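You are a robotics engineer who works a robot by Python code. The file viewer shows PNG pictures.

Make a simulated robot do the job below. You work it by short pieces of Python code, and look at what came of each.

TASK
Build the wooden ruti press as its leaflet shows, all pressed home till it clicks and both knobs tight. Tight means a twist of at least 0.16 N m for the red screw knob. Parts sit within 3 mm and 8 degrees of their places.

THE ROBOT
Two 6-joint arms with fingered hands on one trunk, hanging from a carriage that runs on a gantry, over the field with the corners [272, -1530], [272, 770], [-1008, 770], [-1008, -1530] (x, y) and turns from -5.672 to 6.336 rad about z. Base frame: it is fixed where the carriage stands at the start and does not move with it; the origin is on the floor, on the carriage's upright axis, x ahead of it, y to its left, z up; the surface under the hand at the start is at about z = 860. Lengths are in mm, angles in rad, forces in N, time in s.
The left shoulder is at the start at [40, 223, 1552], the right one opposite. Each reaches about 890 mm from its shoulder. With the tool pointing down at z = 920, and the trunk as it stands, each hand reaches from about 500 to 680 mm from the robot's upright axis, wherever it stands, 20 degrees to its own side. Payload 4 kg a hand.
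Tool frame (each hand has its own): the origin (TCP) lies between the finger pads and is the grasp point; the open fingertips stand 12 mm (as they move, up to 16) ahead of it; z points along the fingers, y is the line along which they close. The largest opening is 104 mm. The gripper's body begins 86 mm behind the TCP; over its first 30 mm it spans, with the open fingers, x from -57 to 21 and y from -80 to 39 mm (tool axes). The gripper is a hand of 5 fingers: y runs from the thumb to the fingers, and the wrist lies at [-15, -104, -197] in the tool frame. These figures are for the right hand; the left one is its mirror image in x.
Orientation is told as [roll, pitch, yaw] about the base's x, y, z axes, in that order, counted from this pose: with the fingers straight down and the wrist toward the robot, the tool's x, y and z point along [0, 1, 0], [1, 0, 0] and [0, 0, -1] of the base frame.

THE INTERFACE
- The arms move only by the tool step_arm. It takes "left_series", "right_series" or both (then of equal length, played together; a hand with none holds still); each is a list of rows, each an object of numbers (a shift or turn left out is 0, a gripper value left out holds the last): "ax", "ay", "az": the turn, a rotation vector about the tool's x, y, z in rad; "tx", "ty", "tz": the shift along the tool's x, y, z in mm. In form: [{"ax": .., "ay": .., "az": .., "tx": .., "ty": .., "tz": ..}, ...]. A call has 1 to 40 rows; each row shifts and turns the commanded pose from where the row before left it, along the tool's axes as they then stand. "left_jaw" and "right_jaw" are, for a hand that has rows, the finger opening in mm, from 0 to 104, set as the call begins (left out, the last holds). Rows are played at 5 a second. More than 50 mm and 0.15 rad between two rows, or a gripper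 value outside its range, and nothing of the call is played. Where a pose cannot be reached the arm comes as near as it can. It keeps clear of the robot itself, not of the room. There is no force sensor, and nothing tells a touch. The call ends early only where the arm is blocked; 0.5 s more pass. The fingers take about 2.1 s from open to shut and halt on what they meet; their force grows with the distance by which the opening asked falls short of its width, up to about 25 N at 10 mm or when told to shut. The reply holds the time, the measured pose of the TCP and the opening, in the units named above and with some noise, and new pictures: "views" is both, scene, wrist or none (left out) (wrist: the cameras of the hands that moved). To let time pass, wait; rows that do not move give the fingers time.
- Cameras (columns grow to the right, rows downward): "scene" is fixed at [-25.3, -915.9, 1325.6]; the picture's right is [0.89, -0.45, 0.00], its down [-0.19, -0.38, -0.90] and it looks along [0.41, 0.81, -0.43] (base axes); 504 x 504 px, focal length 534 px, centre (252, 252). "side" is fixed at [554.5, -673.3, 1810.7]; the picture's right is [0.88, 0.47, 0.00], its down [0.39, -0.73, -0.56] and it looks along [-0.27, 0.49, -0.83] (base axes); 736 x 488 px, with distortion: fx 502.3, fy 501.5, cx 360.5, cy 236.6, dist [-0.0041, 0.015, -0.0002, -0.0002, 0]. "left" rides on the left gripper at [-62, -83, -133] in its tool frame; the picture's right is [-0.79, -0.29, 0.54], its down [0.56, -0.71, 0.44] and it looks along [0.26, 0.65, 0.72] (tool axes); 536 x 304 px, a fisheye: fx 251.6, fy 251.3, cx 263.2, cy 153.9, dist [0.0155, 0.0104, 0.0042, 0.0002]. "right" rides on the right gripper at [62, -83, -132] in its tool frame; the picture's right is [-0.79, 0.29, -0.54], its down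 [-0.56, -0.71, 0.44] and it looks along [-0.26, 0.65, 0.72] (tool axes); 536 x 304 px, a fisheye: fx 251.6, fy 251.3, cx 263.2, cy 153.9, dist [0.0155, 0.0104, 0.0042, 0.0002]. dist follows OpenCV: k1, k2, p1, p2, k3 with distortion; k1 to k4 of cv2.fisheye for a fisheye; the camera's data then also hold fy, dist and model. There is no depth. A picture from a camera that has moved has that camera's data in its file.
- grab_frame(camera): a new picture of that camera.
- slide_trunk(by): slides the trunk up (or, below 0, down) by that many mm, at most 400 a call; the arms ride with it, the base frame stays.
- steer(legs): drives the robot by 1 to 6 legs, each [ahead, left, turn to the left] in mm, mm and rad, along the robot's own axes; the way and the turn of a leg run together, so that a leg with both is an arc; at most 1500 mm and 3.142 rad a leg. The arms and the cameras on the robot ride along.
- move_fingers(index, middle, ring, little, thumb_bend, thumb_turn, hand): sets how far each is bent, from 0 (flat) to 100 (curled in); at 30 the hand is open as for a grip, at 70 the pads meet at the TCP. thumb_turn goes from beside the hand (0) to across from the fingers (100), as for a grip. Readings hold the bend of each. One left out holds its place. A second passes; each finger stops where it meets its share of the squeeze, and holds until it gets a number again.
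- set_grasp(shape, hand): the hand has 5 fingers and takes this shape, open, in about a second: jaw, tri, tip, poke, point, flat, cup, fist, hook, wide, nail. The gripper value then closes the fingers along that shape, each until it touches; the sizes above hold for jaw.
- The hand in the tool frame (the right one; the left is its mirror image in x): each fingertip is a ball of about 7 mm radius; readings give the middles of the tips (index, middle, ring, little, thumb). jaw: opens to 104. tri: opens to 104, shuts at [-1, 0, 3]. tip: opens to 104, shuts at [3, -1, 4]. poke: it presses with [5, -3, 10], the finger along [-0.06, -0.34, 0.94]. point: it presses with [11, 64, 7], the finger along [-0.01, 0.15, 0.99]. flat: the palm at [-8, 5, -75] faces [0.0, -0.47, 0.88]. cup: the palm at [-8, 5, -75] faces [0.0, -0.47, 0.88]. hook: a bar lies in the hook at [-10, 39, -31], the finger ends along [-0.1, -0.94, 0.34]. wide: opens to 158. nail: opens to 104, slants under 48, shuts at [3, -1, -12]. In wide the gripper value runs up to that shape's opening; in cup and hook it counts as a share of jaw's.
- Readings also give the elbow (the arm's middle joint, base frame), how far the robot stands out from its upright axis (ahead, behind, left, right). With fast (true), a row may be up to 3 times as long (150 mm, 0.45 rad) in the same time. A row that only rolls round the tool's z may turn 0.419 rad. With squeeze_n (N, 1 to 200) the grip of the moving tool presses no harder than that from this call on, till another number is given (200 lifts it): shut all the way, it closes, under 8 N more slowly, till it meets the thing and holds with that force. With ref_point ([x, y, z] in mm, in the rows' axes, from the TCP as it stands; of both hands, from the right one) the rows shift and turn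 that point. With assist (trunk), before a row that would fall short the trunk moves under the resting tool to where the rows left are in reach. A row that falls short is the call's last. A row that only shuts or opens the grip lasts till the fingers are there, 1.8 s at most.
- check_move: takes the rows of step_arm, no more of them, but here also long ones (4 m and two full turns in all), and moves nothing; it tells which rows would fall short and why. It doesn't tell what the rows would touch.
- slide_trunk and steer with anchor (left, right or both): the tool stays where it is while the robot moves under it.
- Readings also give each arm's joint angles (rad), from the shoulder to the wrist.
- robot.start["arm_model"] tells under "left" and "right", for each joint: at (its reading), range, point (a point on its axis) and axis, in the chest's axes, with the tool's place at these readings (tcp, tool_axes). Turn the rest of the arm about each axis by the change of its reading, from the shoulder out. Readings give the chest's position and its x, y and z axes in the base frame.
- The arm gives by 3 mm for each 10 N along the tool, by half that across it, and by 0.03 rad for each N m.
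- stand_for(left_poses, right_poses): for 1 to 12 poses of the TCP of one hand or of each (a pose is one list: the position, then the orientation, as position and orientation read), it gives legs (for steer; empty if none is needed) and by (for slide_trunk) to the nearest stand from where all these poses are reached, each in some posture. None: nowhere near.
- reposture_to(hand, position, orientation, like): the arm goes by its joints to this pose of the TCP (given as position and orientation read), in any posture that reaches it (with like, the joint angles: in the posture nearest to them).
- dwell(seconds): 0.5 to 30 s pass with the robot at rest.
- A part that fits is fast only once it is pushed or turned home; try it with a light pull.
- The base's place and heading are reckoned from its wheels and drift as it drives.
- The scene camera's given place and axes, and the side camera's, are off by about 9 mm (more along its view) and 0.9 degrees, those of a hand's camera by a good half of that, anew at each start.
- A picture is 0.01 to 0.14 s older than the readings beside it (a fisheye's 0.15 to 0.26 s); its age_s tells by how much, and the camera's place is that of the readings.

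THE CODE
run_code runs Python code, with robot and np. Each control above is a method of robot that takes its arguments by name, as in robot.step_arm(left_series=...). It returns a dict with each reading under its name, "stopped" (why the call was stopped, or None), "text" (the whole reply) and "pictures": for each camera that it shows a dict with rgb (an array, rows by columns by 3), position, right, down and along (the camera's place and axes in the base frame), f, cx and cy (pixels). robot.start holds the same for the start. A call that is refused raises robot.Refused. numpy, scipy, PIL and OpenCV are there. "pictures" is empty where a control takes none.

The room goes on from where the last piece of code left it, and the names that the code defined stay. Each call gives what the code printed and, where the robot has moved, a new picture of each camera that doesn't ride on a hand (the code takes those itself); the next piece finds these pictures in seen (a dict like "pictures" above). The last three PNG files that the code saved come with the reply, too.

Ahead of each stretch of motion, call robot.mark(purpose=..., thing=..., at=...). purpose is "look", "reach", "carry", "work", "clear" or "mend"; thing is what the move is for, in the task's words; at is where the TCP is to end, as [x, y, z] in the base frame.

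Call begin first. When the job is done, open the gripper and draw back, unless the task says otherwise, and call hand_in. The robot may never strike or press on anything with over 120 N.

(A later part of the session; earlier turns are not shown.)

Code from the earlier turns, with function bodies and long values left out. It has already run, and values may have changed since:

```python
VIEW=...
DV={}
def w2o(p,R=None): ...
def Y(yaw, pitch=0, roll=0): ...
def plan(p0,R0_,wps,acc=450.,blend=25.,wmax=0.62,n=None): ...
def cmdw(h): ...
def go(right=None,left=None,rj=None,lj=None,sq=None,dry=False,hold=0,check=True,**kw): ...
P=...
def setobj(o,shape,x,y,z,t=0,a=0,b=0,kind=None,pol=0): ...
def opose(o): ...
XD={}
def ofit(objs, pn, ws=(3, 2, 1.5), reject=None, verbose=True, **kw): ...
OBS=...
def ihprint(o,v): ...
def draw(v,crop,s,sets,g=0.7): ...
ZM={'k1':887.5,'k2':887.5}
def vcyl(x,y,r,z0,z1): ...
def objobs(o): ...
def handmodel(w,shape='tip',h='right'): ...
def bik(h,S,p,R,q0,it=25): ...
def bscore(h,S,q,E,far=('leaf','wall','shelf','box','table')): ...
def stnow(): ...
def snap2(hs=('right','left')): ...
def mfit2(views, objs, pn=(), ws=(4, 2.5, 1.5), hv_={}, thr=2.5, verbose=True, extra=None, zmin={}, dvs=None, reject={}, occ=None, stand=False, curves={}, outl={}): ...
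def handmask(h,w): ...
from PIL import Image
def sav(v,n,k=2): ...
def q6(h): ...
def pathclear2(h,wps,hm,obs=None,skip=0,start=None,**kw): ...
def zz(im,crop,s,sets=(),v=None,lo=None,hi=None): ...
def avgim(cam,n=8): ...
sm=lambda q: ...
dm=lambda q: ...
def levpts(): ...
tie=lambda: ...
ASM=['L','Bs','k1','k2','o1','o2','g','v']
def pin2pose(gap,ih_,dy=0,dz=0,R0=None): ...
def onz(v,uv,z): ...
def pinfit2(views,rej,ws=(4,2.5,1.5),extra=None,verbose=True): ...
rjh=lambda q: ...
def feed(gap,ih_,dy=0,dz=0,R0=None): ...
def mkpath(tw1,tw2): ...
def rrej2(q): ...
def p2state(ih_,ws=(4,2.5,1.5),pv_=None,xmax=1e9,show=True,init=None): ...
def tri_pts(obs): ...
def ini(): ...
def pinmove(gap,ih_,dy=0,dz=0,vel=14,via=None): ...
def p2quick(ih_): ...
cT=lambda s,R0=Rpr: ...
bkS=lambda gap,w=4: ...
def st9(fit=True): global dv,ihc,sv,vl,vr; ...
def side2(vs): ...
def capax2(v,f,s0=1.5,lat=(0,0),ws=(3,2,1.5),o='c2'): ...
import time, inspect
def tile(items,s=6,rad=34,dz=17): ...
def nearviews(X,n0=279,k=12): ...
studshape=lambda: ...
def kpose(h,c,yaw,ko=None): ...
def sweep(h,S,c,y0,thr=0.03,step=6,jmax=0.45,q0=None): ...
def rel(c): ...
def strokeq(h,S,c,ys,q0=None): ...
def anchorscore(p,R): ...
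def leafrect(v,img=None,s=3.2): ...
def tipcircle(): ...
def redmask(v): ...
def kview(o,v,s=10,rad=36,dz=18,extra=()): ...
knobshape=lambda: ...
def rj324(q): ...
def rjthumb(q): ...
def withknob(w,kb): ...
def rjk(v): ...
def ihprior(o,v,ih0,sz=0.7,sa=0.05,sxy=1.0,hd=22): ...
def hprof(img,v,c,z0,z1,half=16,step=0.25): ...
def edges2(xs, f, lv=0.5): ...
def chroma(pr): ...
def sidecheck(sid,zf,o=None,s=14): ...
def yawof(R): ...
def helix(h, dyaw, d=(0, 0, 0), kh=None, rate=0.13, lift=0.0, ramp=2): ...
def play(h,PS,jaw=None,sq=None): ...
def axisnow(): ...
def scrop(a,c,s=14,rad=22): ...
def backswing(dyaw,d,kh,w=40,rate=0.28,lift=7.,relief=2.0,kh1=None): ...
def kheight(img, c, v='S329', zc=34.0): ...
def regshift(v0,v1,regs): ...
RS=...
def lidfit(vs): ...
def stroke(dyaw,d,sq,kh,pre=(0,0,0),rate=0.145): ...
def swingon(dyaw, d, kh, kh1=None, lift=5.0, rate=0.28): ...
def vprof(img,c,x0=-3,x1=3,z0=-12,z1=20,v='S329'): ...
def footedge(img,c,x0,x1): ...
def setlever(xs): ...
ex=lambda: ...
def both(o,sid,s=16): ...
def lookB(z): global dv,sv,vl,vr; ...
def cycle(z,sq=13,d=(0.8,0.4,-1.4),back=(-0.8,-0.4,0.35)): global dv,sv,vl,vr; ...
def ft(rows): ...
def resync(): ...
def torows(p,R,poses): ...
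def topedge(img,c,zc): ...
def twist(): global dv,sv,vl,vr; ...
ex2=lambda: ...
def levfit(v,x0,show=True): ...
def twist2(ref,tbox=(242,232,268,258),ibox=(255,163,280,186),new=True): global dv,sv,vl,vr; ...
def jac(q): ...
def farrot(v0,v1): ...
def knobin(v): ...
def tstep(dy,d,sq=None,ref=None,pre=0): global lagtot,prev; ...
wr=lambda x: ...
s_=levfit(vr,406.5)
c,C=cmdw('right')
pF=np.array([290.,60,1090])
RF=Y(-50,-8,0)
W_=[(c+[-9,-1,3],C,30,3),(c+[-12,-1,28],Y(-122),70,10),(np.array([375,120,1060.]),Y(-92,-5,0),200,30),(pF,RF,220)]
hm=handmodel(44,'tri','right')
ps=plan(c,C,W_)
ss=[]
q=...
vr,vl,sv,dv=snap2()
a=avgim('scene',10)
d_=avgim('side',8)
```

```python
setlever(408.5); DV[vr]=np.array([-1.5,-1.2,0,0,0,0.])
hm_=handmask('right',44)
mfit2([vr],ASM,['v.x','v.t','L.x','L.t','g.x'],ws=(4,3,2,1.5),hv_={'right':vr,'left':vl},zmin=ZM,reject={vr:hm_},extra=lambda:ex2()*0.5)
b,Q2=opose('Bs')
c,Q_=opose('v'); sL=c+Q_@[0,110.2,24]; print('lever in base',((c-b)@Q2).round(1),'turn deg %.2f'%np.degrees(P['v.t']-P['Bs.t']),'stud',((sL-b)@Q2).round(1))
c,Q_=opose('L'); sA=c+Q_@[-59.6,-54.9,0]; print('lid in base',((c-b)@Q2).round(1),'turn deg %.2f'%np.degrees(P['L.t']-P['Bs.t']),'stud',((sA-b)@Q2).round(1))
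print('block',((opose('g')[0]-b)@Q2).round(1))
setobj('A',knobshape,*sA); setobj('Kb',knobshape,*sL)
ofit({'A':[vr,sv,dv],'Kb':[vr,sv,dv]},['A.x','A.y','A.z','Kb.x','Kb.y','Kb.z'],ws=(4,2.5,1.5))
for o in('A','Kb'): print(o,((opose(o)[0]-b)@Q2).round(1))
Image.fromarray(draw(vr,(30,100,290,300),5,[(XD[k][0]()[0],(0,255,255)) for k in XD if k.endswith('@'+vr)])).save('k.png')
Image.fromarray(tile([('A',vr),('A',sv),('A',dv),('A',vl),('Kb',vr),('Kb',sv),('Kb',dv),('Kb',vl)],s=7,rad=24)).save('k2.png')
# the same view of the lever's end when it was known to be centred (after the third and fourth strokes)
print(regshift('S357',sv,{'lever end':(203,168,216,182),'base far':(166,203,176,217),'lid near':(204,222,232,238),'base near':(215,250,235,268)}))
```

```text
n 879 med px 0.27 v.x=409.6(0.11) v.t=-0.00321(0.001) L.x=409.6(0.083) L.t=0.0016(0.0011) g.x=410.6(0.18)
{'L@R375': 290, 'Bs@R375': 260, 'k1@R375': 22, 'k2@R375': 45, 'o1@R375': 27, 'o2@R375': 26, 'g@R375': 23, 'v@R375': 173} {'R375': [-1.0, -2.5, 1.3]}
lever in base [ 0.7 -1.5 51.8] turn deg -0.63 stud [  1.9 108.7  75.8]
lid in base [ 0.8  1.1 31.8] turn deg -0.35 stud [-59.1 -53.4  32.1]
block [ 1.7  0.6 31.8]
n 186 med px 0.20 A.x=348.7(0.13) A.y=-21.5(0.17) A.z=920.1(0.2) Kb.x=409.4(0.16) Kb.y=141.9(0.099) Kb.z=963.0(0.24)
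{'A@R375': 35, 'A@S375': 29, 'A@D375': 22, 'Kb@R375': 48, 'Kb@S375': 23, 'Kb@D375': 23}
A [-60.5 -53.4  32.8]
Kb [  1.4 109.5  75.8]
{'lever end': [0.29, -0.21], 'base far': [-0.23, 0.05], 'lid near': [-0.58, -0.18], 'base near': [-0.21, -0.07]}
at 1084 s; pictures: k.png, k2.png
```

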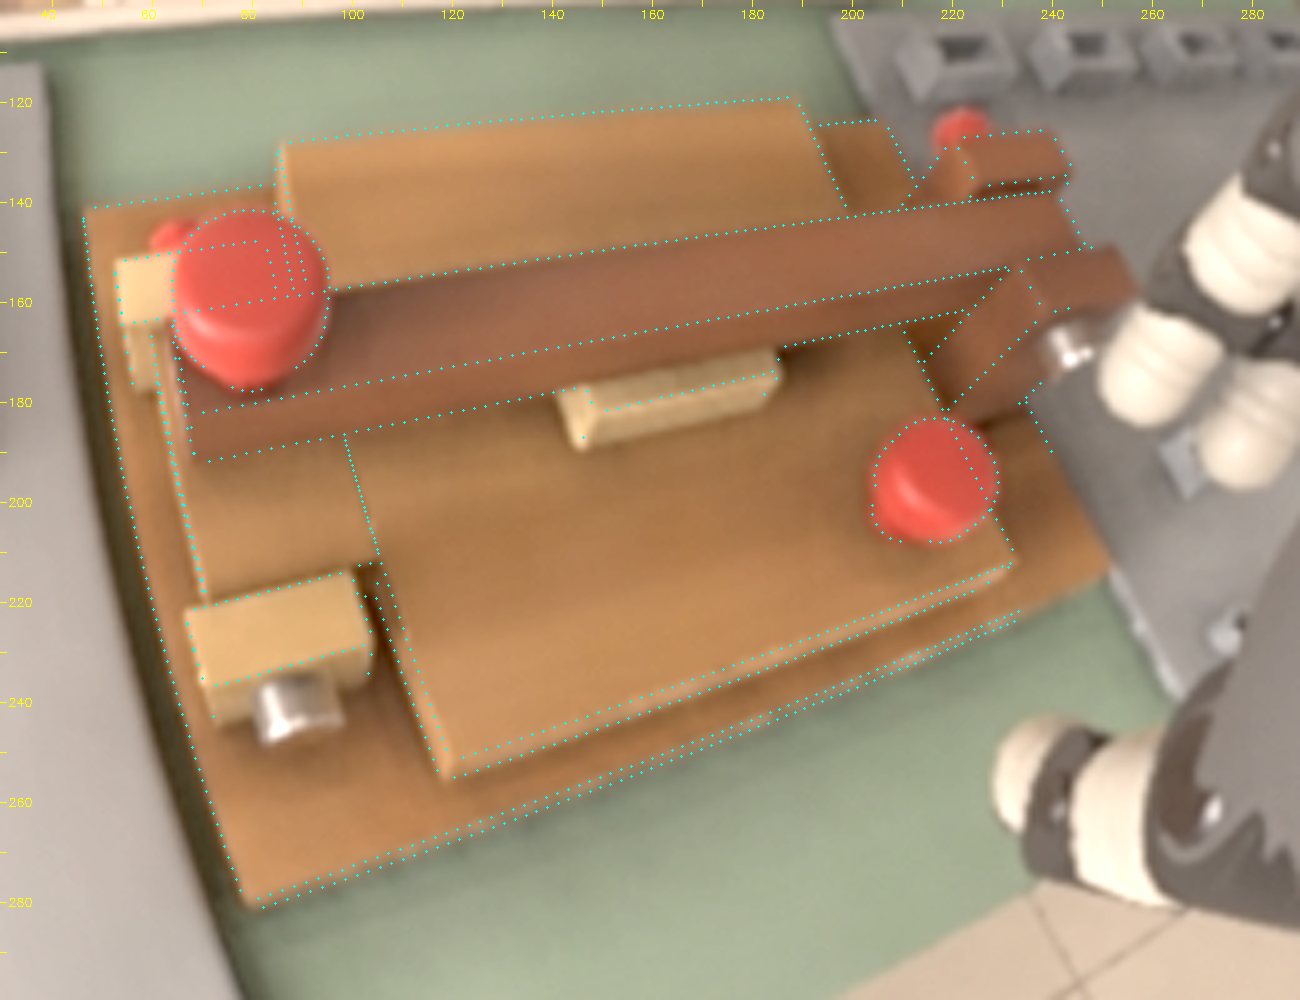

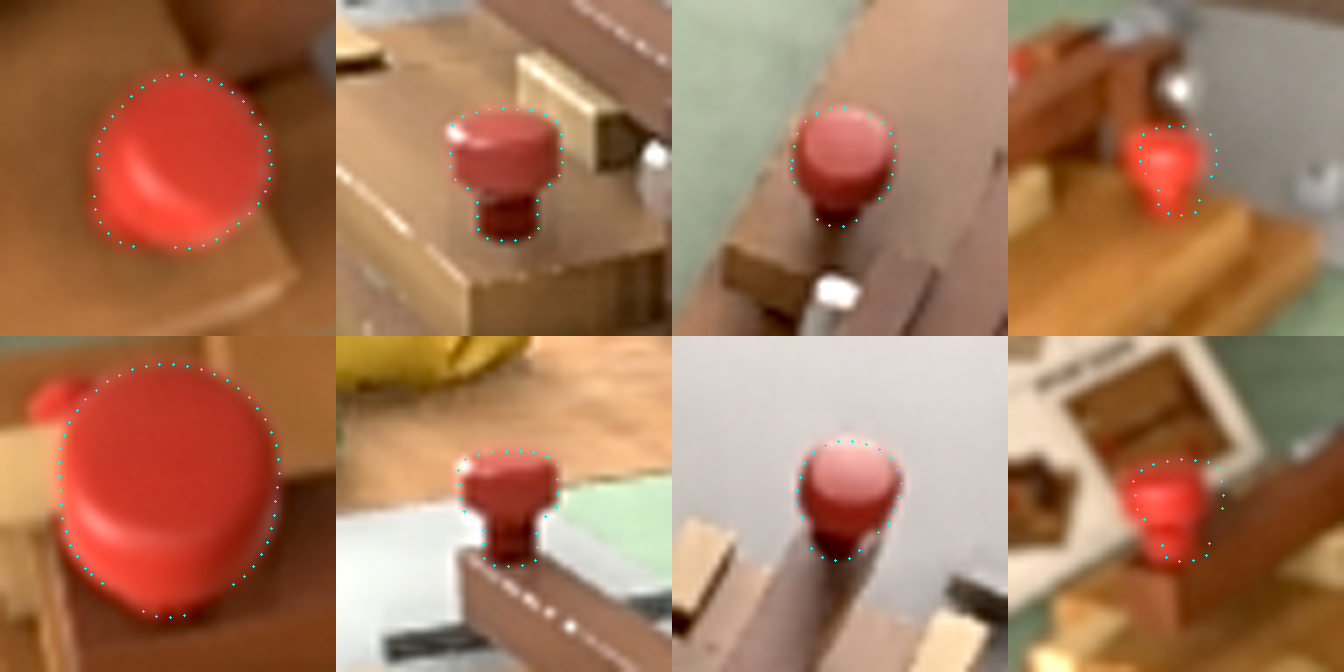

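```python
sp=robot.start['pictures']; print(list(sp))
VIEW['S0_']={'p':sp['scene']}; 
print(regshift('S0_',sv,{'parts mat':(380,300,470,345),'mat2':(100,168,165,215),'leaflet':(340,110,420,220),'box':(62,138,120,178),'rags':(132,135,185,165)})); del VIEW['S0_']
if 'side' in sp:
    VIEW['D0_']={'p':sp['side']}; print(regshift('D0_',dv,{'parts mat':(400,400,450,455),'mat2':(540,100,580,140),'leaflet':(520,200,630,310),'box':(440,25,500,72),'rags':(520,35,635,95)})); del VIEW['D0_']
Image.fromarray(np.hstack([sp['scene']['rgb'],VIEW[sv]['p']['rgb']])).resize((1512,756),Image.LANCZOS).save('k.png')
print(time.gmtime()[3:5])
```

```text
['scene', 'right', 'left', 'side']
{'parts mat': [-1.73, 1.04], 'mat2': [-2.84, -3.8], 'leaflet': [0.15, -0.15], 'box': [0.06, 0.03], 'rags': [0.15, -0.15]}
{'parts mat': [0.01, 0.66], 'mat2': [-0.22, 0.13], 'leaflet': [0.24, 0.11], 'box': [0.11, 0.05], 'rags': [-0.14, 0.08]}
(16, 22)
at 1084 s; pictures: k.png
```

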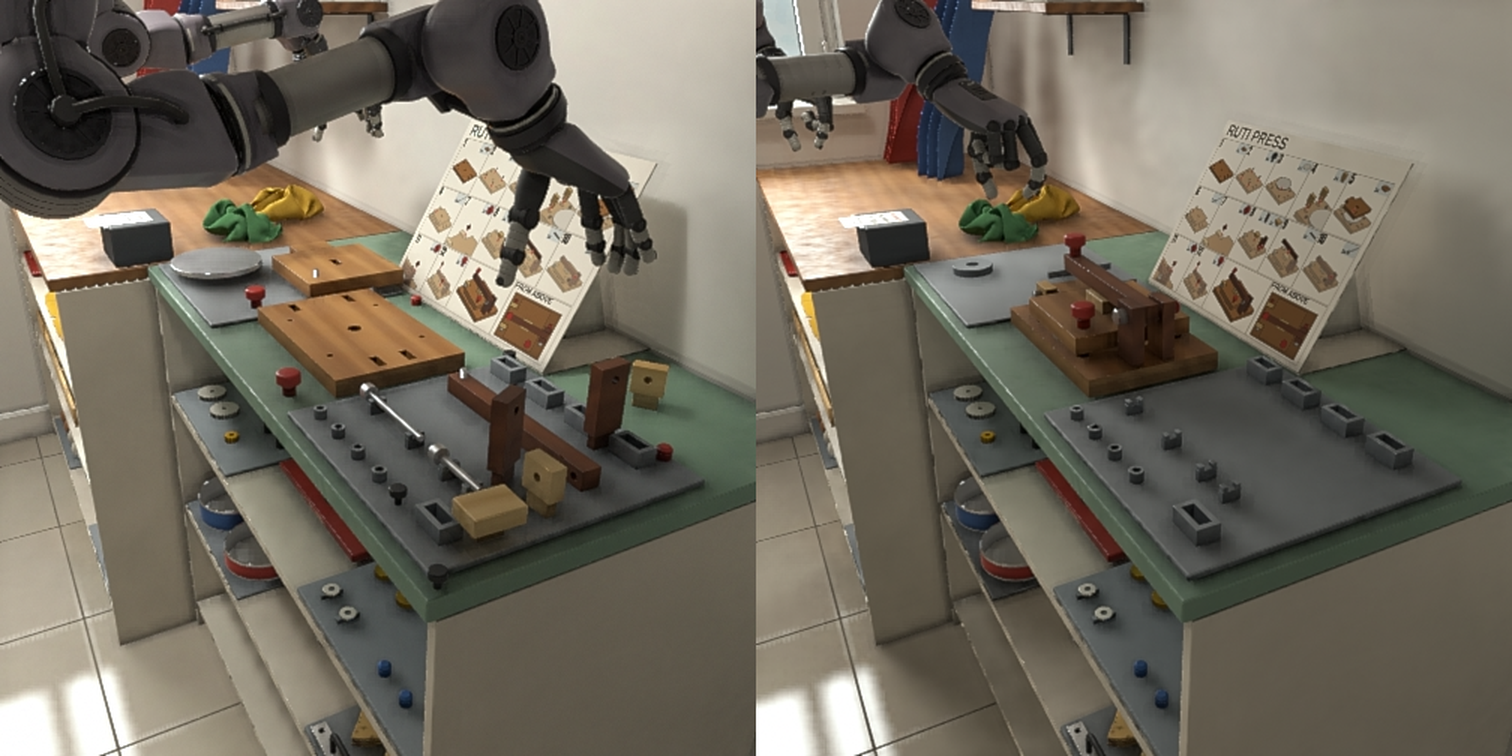

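Request:
hand_in()

```text
Handed in.
```

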